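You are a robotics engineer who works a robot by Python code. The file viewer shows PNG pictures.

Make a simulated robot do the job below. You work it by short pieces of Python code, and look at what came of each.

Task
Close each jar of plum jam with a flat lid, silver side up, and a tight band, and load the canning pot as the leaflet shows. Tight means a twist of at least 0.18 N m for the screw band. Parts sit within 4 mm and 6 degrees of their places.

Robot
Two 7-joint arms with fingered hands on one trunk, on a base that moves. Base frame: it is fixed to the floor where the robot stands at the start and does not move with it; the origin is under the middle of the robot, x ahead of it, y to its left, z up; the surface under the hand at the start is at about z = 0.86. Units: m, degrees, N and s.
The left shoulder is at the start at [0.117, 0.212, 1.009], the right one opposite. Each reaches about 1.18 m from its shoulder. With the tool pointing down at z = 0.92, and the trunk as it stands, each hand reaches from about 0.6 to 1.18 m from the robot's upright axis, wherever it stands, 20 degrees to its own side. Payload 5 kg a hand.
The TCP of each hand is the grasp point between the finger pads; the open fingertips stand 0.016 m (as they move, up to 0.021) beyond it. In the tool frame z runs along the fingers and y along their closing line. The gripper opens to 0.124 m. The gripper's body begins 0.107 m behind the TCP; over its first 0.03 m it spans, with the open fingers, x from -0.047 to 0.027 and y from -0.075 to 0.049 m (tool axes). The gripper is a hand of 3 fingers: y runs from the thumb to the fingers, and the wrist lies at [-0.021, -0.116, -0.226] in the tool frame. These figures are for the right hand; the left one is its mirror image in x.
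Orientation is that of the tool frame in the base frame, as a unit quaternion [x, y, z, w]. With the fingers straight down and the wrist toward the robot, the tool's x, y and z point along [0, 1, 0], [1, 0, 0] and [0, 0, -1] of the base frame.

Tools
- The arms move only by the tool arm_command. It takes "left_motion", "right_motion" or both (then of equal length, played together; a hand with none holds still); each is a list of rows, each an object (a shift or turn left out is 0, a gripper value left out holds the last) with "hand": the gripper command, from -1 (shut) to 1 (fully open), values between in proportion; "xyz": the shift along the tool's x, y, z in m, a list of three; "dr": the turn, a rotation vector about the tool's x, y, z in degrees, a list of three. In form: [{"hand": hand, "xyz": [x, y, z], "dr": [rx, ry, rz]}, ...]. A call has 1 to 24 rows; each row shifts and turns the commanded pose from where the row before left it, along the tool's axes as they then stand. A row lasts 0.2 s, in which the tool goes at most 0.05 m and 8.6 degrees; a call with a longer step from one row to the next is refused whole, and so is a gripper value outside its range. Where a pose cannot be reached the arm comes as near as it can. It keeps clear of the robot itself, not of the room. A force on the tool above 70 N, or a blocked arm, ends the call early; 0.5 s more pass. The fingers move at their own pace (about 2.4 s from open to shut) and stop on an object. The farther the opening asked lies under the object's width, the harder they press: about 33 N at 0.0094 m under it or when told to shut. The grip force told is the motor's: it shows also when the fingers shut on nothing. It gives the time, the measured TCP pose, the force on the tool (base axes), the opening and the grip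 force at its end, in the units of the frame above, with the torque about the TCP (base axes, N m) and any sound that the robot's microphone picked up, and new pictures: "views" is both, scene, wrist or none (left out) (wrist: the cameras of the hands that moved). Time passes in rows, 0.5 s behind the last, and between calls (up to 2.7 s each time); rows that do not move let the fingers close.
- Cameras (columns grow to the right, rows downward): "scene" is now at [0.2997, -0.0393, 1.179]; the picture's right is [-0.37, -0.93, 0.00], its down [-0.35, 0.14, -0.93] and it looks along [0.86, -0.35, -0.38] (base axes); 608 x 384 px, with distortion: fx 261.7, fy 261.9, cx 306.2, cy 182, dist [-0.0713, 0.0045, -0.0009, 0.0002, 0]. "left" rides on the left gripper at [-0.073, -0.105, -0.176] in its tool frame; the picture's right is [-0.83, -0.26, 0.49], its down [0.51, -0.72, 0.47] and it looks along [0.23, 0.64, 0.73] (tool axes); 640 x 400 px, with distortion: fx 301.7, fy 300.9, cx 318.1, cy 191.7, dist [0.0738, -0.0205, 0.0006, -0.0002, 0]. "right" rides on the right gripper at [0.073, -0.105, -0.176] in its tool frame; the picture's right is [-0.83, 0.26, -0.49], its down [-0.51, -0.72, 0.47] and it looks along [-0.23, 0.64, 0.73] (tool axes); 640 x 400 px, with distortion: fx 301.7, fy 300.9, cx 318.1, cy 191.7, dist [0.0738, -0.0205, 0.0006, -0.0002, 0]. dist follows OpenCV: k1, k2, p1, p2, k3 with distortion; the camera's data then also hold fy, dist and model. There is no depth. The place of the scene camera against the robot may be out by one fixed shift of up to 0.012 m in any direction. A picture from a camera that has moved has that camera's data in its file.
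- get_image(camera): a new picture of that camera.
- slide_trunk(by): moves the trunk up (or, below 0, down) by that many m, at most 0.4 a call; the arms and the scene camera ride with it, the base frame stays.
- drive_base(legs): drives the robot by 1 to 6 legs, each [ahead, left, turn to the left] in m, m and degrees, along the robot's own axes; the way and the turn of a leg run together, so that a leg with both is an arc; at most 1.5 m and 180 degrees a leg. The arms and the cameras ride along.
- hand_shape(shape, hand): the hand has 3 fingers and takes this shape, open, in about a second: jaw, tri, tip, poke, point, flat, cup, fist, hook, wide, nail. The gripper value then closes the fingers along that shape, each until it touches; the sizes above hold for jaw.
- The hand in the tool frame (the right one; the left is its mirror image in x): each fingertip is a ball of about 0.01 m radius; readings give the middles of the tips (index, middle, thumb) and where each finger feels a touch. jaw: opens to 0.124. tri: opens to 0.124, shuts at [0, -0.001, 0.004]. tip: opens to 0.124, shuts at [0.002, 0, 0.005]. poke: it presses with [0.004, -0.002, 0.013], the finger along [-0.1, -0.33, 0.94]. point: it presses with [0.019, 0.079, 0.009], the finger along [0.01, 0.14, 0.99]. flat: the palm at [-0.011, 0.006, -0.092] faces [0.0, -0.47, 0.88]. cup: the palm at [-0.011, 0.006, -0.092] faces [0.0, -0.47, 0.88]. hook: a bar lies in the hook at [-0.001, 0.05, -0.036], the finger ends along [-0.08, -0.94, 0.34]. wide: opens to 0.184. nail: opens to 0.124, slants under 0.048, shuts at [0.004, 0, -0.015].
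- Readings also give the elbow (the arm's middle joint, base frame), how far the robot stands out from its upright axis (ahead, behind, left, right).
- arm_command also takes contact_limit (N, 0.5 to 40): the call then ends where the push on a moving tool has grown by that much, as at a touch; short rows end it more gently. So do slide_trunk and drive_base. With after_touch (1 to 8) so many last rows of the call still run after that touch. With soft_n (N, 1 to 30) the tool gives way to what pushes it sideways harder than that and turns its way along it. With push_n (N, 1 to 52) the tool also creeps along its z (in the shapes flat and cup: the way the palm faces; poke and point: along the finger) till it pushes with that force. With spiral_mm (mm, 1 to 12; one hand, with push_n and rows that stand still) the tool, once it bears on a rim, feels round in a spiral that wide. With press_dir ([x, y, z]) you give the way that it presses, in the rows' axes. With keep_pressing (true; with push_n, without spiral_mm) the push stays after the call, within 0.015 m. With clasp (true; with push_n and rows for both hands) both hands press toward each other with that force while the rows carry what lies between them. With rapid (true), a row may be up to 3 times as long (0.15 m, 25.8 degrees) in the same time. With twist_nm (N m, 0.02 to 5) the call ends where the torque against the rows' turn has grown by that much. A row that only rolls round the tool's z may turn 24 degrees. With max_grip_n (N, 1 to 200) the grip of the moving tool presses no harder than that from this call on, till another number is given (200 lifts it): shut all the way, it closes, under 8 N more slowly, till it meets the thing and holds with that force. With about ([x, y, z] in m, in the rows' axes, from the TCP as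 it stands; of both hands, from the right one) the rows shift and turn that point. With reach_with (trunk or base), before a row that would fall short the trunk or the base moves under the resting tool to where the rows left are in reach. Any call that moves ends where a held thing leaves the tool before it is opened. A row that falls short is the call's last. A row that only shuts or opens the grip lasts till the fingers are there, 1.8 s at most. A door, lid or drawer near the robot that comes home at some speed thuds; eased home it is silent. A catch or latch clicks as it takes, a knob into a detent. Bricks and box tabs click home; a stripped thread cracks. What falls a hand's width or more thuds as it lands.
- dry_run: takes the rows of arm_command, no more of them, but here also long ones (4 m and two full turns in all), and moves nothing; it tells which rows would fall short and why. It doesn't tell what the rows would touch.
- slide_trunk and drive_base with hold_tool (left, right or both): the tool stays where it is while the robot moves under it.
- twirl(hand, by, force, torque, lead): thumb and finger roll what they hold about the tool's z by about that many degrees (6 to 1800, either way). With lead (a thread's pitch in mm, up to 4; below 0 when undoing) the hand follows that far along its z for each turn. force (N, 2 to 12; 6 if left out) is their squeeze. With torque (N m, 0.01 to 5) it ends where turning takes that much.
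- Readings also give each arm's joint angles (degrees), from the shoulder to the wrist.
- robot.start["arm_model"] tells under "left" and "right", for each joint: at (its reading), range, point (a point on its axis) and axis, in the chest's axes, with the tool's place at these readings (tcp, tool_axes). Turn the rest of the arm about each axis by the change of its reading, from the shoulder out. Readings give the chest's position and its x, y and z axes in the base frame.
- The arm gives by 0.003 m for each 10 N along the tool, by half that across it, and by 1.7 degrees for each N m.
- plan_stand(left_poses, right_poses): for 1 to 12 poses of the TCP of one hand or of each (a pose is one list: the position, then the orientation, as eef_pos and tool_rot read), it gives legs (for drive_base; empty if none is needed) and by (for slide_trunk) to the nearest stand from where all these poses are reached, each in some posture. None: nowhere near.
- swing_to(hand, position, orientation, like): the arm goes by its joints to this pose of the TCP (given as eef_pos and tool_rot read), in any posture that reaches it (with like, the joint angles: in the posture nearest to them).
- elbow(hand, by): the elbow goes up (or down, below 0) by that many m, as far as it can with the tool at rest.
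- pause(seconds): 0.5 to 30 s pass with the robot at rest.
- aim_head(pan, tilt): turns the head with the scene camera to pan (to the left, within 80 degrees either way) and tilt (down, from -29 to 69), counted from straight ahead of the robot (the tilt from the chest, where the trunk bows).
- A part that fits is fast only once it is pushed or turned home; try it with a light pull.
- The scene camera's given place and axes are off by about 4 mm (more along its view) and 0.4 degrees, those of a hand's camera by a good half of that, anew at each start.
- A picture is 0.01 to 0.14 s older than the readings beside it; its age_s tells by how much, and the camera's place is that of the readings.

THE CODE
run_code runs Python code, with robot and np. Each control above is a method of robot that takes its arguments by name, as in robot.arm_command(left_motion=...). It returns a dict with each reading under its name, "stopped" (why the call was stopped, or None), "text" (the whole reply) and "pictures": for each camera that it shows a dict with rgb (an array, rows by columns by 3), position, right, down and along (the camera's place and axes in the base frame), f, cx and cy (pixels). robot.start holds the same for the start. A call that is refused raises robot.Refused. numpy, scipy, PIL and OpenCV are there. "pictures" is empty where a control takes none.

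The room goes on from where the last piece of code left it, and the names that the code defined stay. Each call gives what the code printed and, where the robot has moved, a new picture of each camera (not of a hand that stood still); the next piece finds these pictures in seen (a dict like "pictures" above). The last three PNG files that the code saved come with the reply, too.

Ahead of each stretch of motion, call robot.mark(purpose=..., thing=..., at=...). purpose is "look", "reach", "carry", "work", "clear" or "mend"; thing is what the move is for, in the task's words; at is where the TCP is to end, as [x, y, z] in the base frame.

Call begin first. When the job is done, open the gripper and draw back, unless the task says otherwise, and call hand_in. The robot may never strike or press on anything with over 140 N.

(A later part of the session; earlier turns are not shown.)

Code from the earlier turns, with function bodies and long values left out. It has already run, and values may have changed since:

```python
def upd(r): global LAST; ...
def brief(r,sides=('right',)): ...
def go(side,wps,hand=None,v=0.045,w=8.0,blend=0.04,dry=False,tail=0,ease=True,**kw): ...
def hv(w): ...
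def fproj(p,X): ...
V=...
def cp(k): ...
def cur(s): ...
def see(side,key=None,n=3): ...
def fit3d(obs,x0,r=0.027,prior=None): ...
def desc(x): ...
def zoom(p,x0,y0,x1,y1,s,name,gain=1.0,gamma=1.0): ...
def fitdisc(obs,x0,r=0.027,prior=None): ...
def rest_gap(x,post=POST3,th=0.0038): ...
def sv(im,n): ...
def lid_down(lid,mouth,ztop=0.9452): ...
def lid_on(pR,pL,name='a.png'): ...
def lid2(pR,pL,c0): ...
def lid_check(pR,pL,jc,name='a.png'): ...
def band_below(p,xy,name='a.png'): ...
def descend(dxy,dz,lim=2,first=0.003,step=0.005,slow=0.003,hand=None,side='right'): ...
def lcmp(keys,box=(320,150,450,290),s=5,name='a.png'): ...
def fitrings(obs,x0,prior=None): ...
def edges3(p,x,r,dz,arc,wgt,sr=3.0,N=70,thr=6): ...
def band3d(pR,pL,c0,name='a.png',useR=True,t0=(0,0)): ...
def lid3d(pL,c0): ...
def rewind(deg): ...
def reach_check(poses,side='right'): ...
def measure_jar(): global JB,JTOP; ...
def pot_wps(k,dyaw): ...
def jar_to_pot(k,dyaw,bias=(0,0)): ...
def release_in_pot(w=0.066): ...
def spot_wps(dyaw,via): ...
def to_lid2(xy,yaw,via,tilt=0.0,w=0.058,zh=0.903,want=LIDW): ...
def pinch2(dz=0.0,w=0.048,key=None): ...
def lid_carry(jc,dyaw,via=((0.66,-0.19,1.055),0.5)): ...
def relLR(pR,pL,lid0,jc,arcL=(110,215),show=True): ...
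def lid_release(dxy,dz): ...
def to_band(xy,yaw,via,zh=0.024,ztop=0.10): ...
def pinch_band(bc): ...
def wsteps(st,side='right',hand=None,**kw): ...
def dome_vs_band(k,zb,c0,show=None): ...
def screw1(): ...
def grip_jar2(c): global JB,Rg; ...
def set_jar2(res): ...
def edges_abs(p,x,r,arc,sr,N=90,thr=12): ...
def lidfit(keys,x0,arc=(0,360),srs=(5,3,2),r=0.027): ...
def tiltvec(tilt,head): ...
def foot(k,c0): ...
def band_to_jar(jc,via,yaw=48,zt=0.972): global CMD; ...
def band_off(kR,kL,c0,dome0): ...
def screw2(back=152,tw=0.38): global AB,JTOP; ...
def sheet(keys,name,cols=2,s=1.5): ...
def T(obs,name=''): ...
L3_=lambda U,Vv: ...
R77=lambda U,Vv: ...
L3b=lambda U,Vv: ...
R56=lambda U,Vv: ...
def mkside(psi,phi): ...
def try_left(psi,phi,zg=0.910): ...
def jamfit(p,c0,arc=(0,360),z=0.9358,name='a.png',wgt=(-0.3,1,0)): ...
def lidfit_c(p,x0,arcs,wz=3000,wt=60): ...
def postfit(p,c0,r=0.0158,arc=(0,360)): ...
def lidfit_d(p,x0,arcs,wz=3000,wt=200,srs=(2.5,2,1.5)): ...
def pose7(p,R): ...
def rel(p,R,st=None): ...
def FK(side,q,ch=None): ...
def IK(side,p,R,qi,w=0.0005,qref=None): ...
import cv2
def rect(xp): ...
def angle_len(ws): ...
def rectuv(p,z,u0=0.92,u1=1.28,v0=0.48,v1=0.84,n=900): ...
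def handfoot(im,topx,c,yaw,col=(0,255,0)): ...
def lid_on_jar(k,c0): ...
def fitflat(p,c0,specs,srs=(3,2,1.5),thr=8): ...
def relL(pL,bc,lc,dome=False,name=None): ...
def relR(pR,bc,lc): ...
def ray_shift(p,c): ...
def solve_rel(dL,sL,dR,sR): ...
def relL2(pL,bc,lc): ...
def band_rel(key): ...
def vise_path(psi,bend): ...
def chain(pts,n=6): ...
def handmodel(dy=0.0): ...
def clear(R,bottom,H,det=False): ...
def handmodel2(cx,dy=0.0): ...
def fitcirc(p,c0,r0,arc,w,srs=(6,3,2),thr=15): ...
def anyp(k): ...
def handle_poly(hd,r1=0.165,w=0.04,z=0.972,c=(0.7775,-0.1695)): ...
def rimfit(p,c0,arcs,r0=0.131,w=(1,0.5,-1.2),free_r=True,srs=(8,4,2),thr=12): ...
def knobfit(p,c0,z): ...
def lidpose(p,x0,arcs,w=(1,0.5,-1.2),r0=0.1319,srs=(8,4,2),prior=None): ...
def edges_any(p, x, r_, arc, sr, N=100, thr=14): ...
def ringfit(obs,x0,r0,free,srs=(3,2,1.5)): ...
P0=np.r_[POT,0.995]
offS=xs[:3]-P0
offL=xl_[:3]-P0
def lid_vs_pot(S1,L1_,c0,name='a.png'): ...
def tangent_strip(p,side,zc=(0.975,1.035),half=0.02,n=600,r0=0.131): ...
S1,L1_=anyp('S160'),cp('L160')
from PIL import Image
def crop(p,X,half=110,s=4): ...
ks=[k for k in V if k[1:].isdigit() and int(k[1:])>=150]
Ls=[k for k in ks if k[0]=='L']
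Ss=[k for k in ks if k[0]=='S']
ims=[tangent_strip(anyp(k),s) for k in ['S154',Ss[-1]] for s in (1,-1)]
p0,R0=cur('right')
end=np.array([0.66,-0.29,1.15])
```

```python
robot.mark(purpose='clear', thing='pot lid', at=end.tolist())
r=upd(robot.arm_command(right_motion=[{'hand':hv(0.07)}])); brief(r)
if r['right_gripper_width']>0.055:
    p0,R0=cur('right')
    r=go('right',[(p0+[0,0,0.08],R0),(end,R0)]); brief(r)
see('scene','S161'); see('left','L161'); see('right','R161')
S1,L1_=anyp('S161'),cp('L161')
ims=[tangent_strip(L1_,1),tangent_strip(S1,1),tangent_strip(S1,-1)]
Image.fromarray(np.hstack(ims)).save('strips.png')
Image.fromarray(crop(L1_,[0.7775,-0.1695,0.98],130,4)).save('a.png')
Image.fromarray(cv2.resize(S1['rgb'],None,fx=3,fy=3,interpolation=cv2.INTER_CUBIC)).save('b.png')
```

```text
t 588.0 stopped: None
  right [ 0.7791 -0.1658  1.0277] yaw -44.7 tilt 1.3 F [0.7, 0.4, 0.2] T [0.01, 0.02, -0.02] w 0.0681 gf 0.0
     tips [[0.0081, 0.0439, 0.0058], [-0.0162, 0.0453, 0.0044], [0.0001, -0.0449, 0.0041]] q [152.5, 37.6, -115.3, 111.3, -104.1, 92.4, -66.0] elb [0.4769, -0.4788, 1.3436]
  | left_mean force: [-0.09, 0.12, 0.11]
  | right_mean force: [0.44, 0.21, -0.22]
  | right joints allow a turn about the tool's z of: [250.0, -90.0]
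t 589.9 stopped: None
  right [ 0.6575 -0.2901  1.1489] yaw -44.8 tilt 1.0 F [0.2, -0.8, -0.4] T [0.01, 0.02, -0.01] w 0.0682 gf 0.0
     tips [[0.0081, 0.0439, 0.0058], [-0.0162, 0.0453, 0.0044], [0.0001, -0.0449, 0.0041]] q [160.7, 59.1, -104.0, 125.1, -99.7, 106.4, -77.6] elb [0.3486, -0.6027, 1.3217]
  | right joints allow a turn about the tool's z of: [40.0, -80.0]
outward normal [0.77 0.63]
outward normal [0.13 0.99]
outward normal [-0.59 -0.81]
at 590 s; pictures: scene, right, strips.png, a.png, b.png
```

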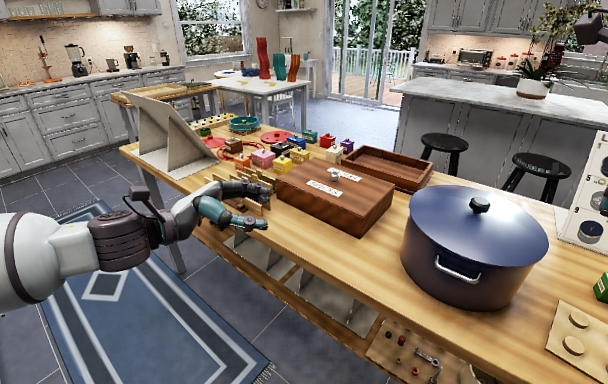

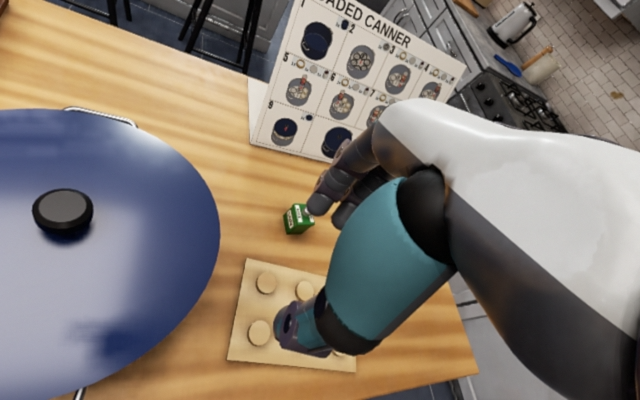

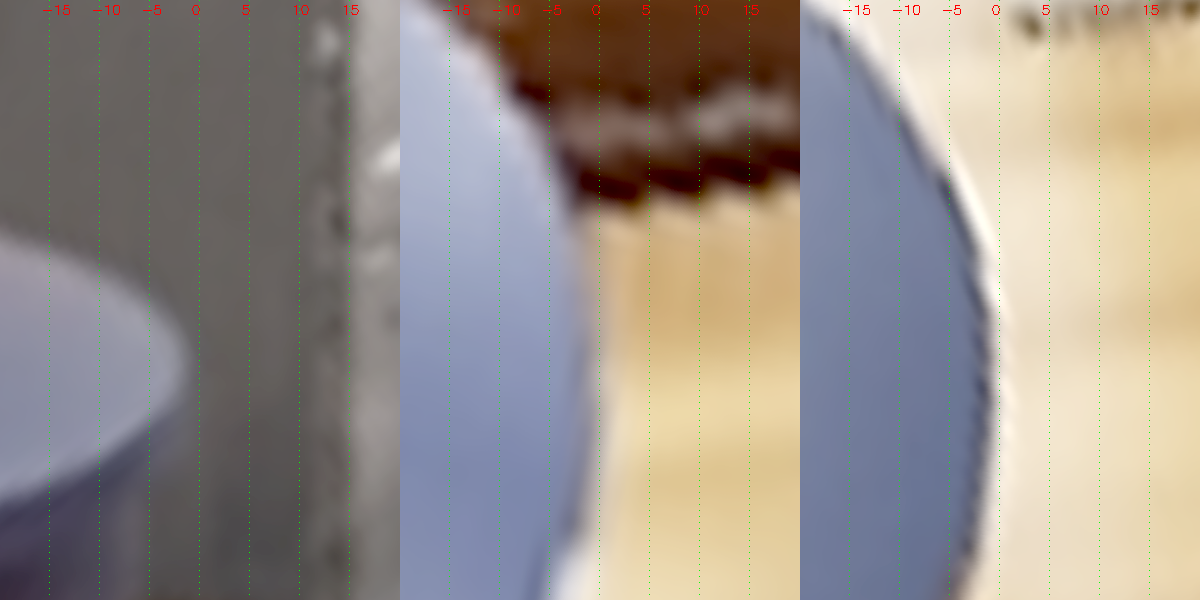

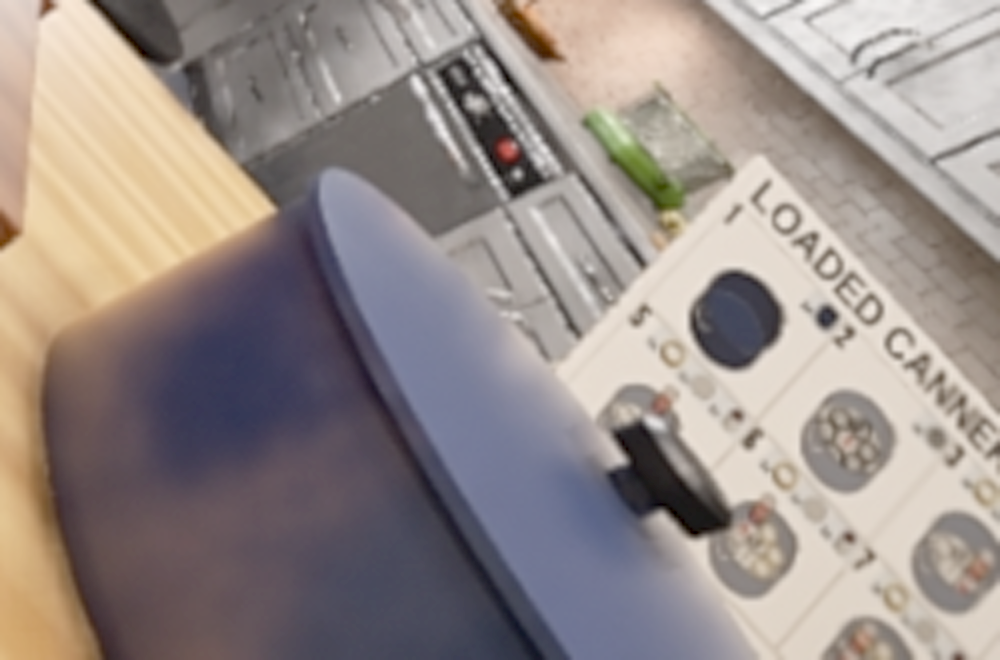

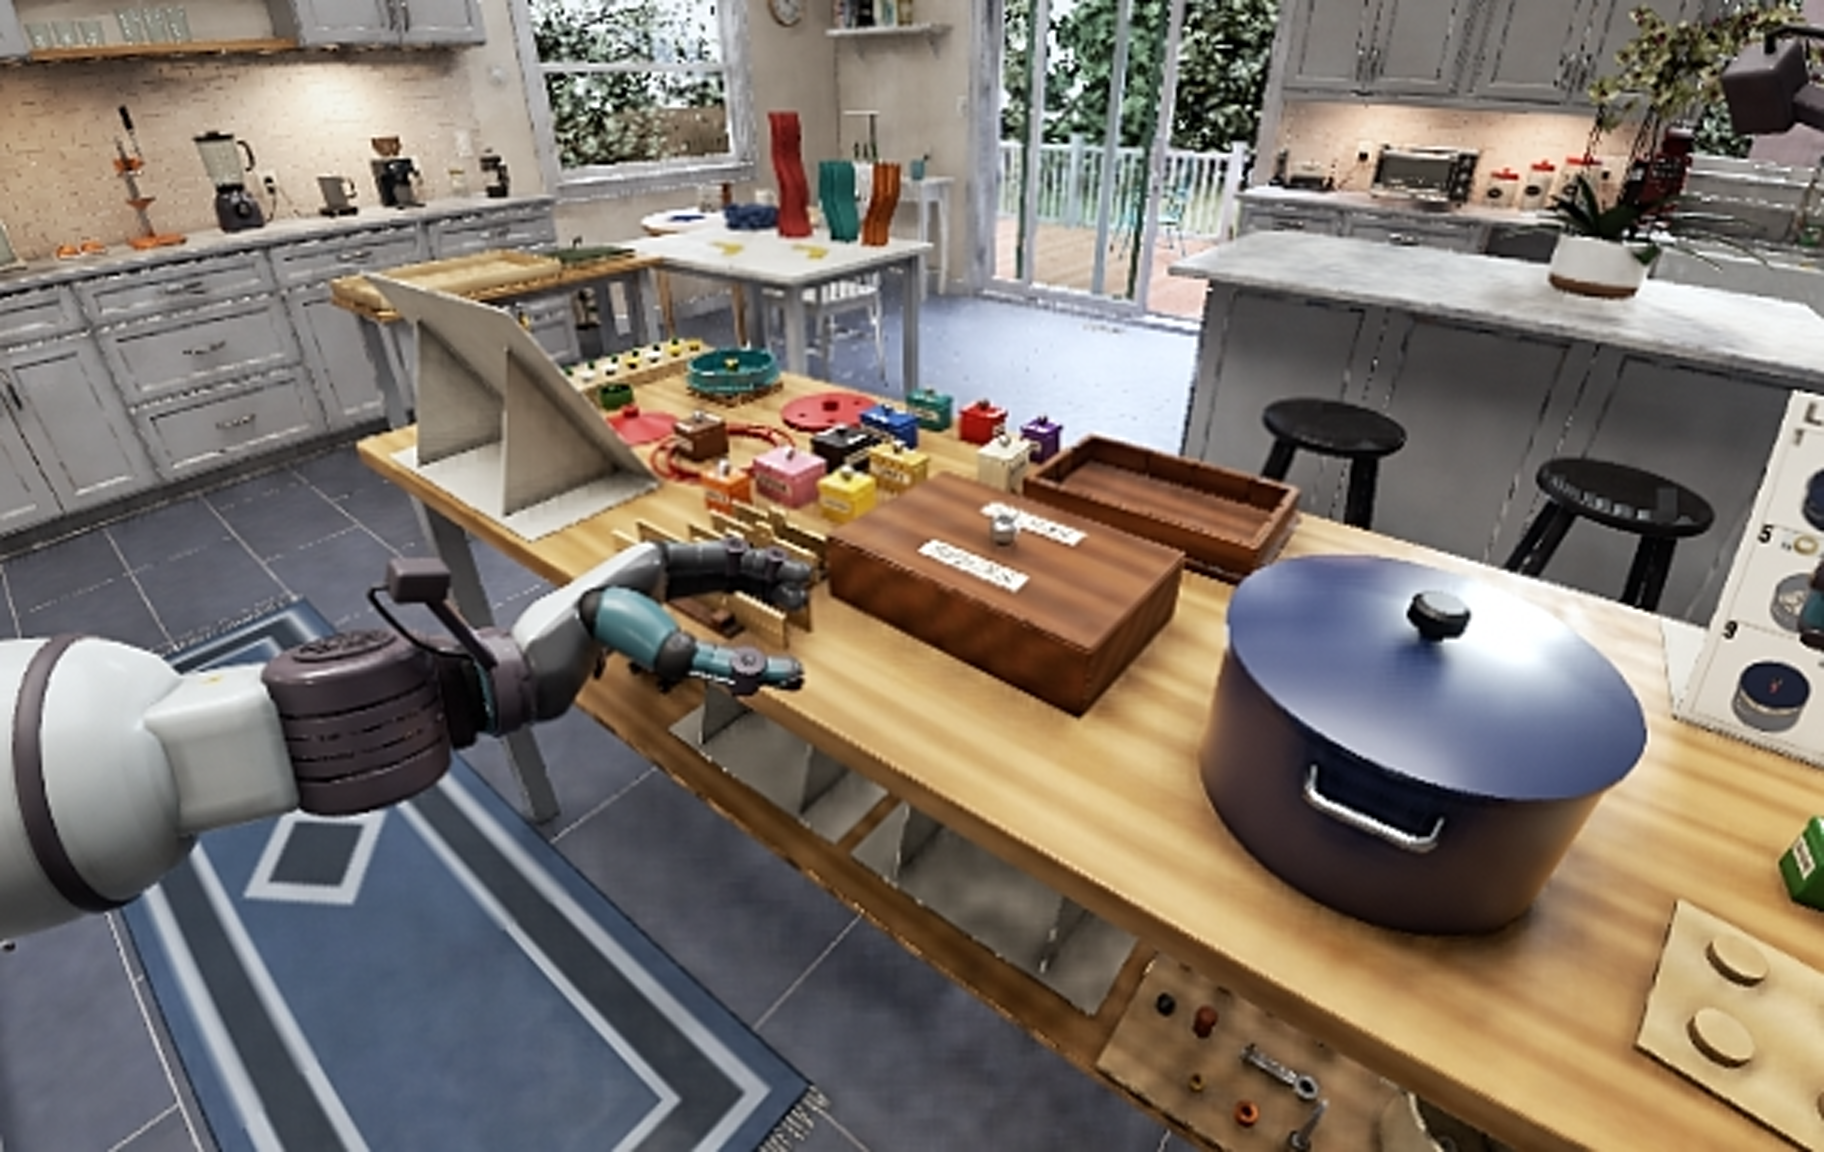

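```python
R1=cp('R161')
im=cv2.resize(R1['rgb'][0:260,230:490],None,fx=4,fy=4,interpolation=cv2.INTER_CUBIC); Image.fromarray(im).save('a.png')
def ortho(p,z=0.86,xr=(0.55,1.15),yr=(-0.75,0.75),res=0.001):
    X,Y=np.meshgrid(np.arange(xr[1],xr[0],-res),np.arange(yr[1],yr[0],-res),indexing='ij')
    P=np.stack([X,Y,np.full_like(X,z)],-1).reshape(-1,3); uv=fproj(p,P).reshape(*X.shape,2).astype(np.float32)
    return cv2.remap(p['rgb'],uv[...,0],uv[...,1],cv2.INTER_CUBIC)
st=robot.start['pictures']['scene']
print([k for k in V if k[0]=='S'][:12])
Image.fromarray(np.vstack([ortho(st),ortho(S1)])).save('b.png')
Image.fromarray(cv2.resize(st['rgb'],None,fx=2,fy=2,interpolation=cv2.INTER_CUBIC)).save('c.png')
```

```text
['S100', 'S103', 'S104', 'S120', 'S127', 'S135', 'S136', 'S137', 'S139', 'S150', 'S154', 'S158']
at 590 s; pictures: a.png, b.png, c.png
```

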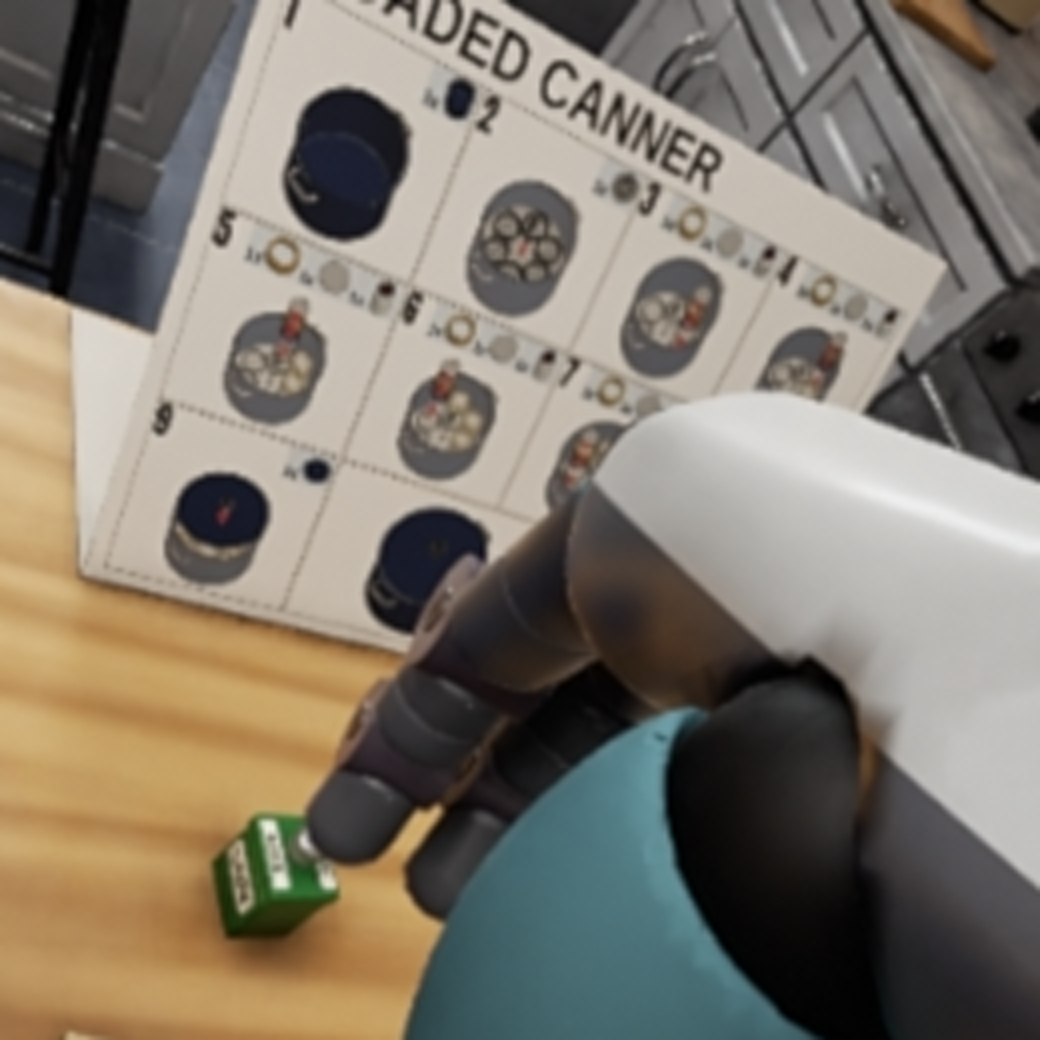

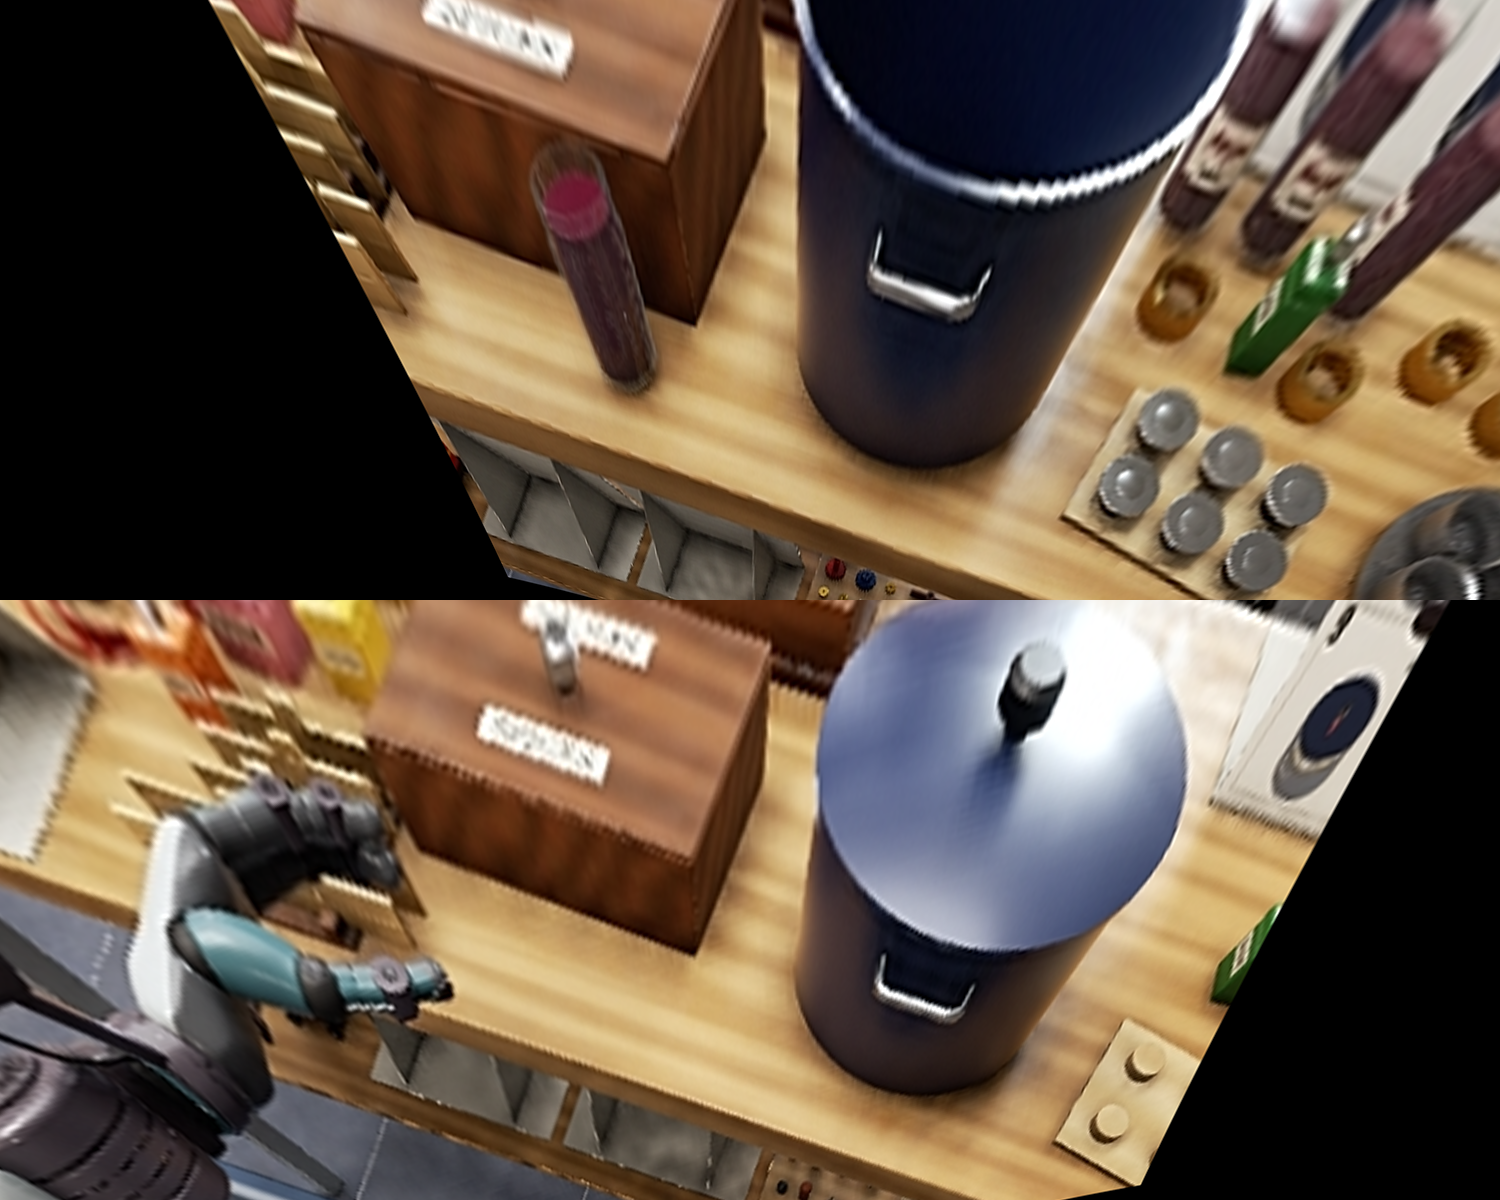

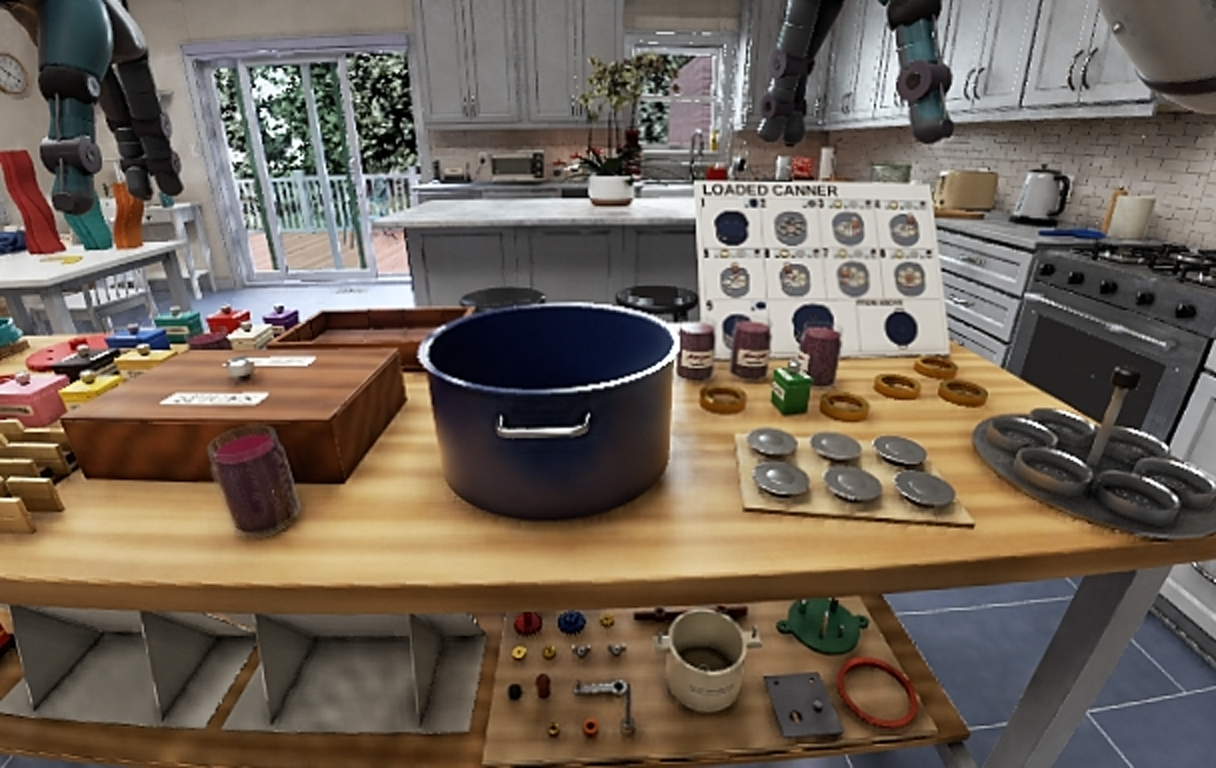

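Request:
hand_in()

```text
Handed in.
```

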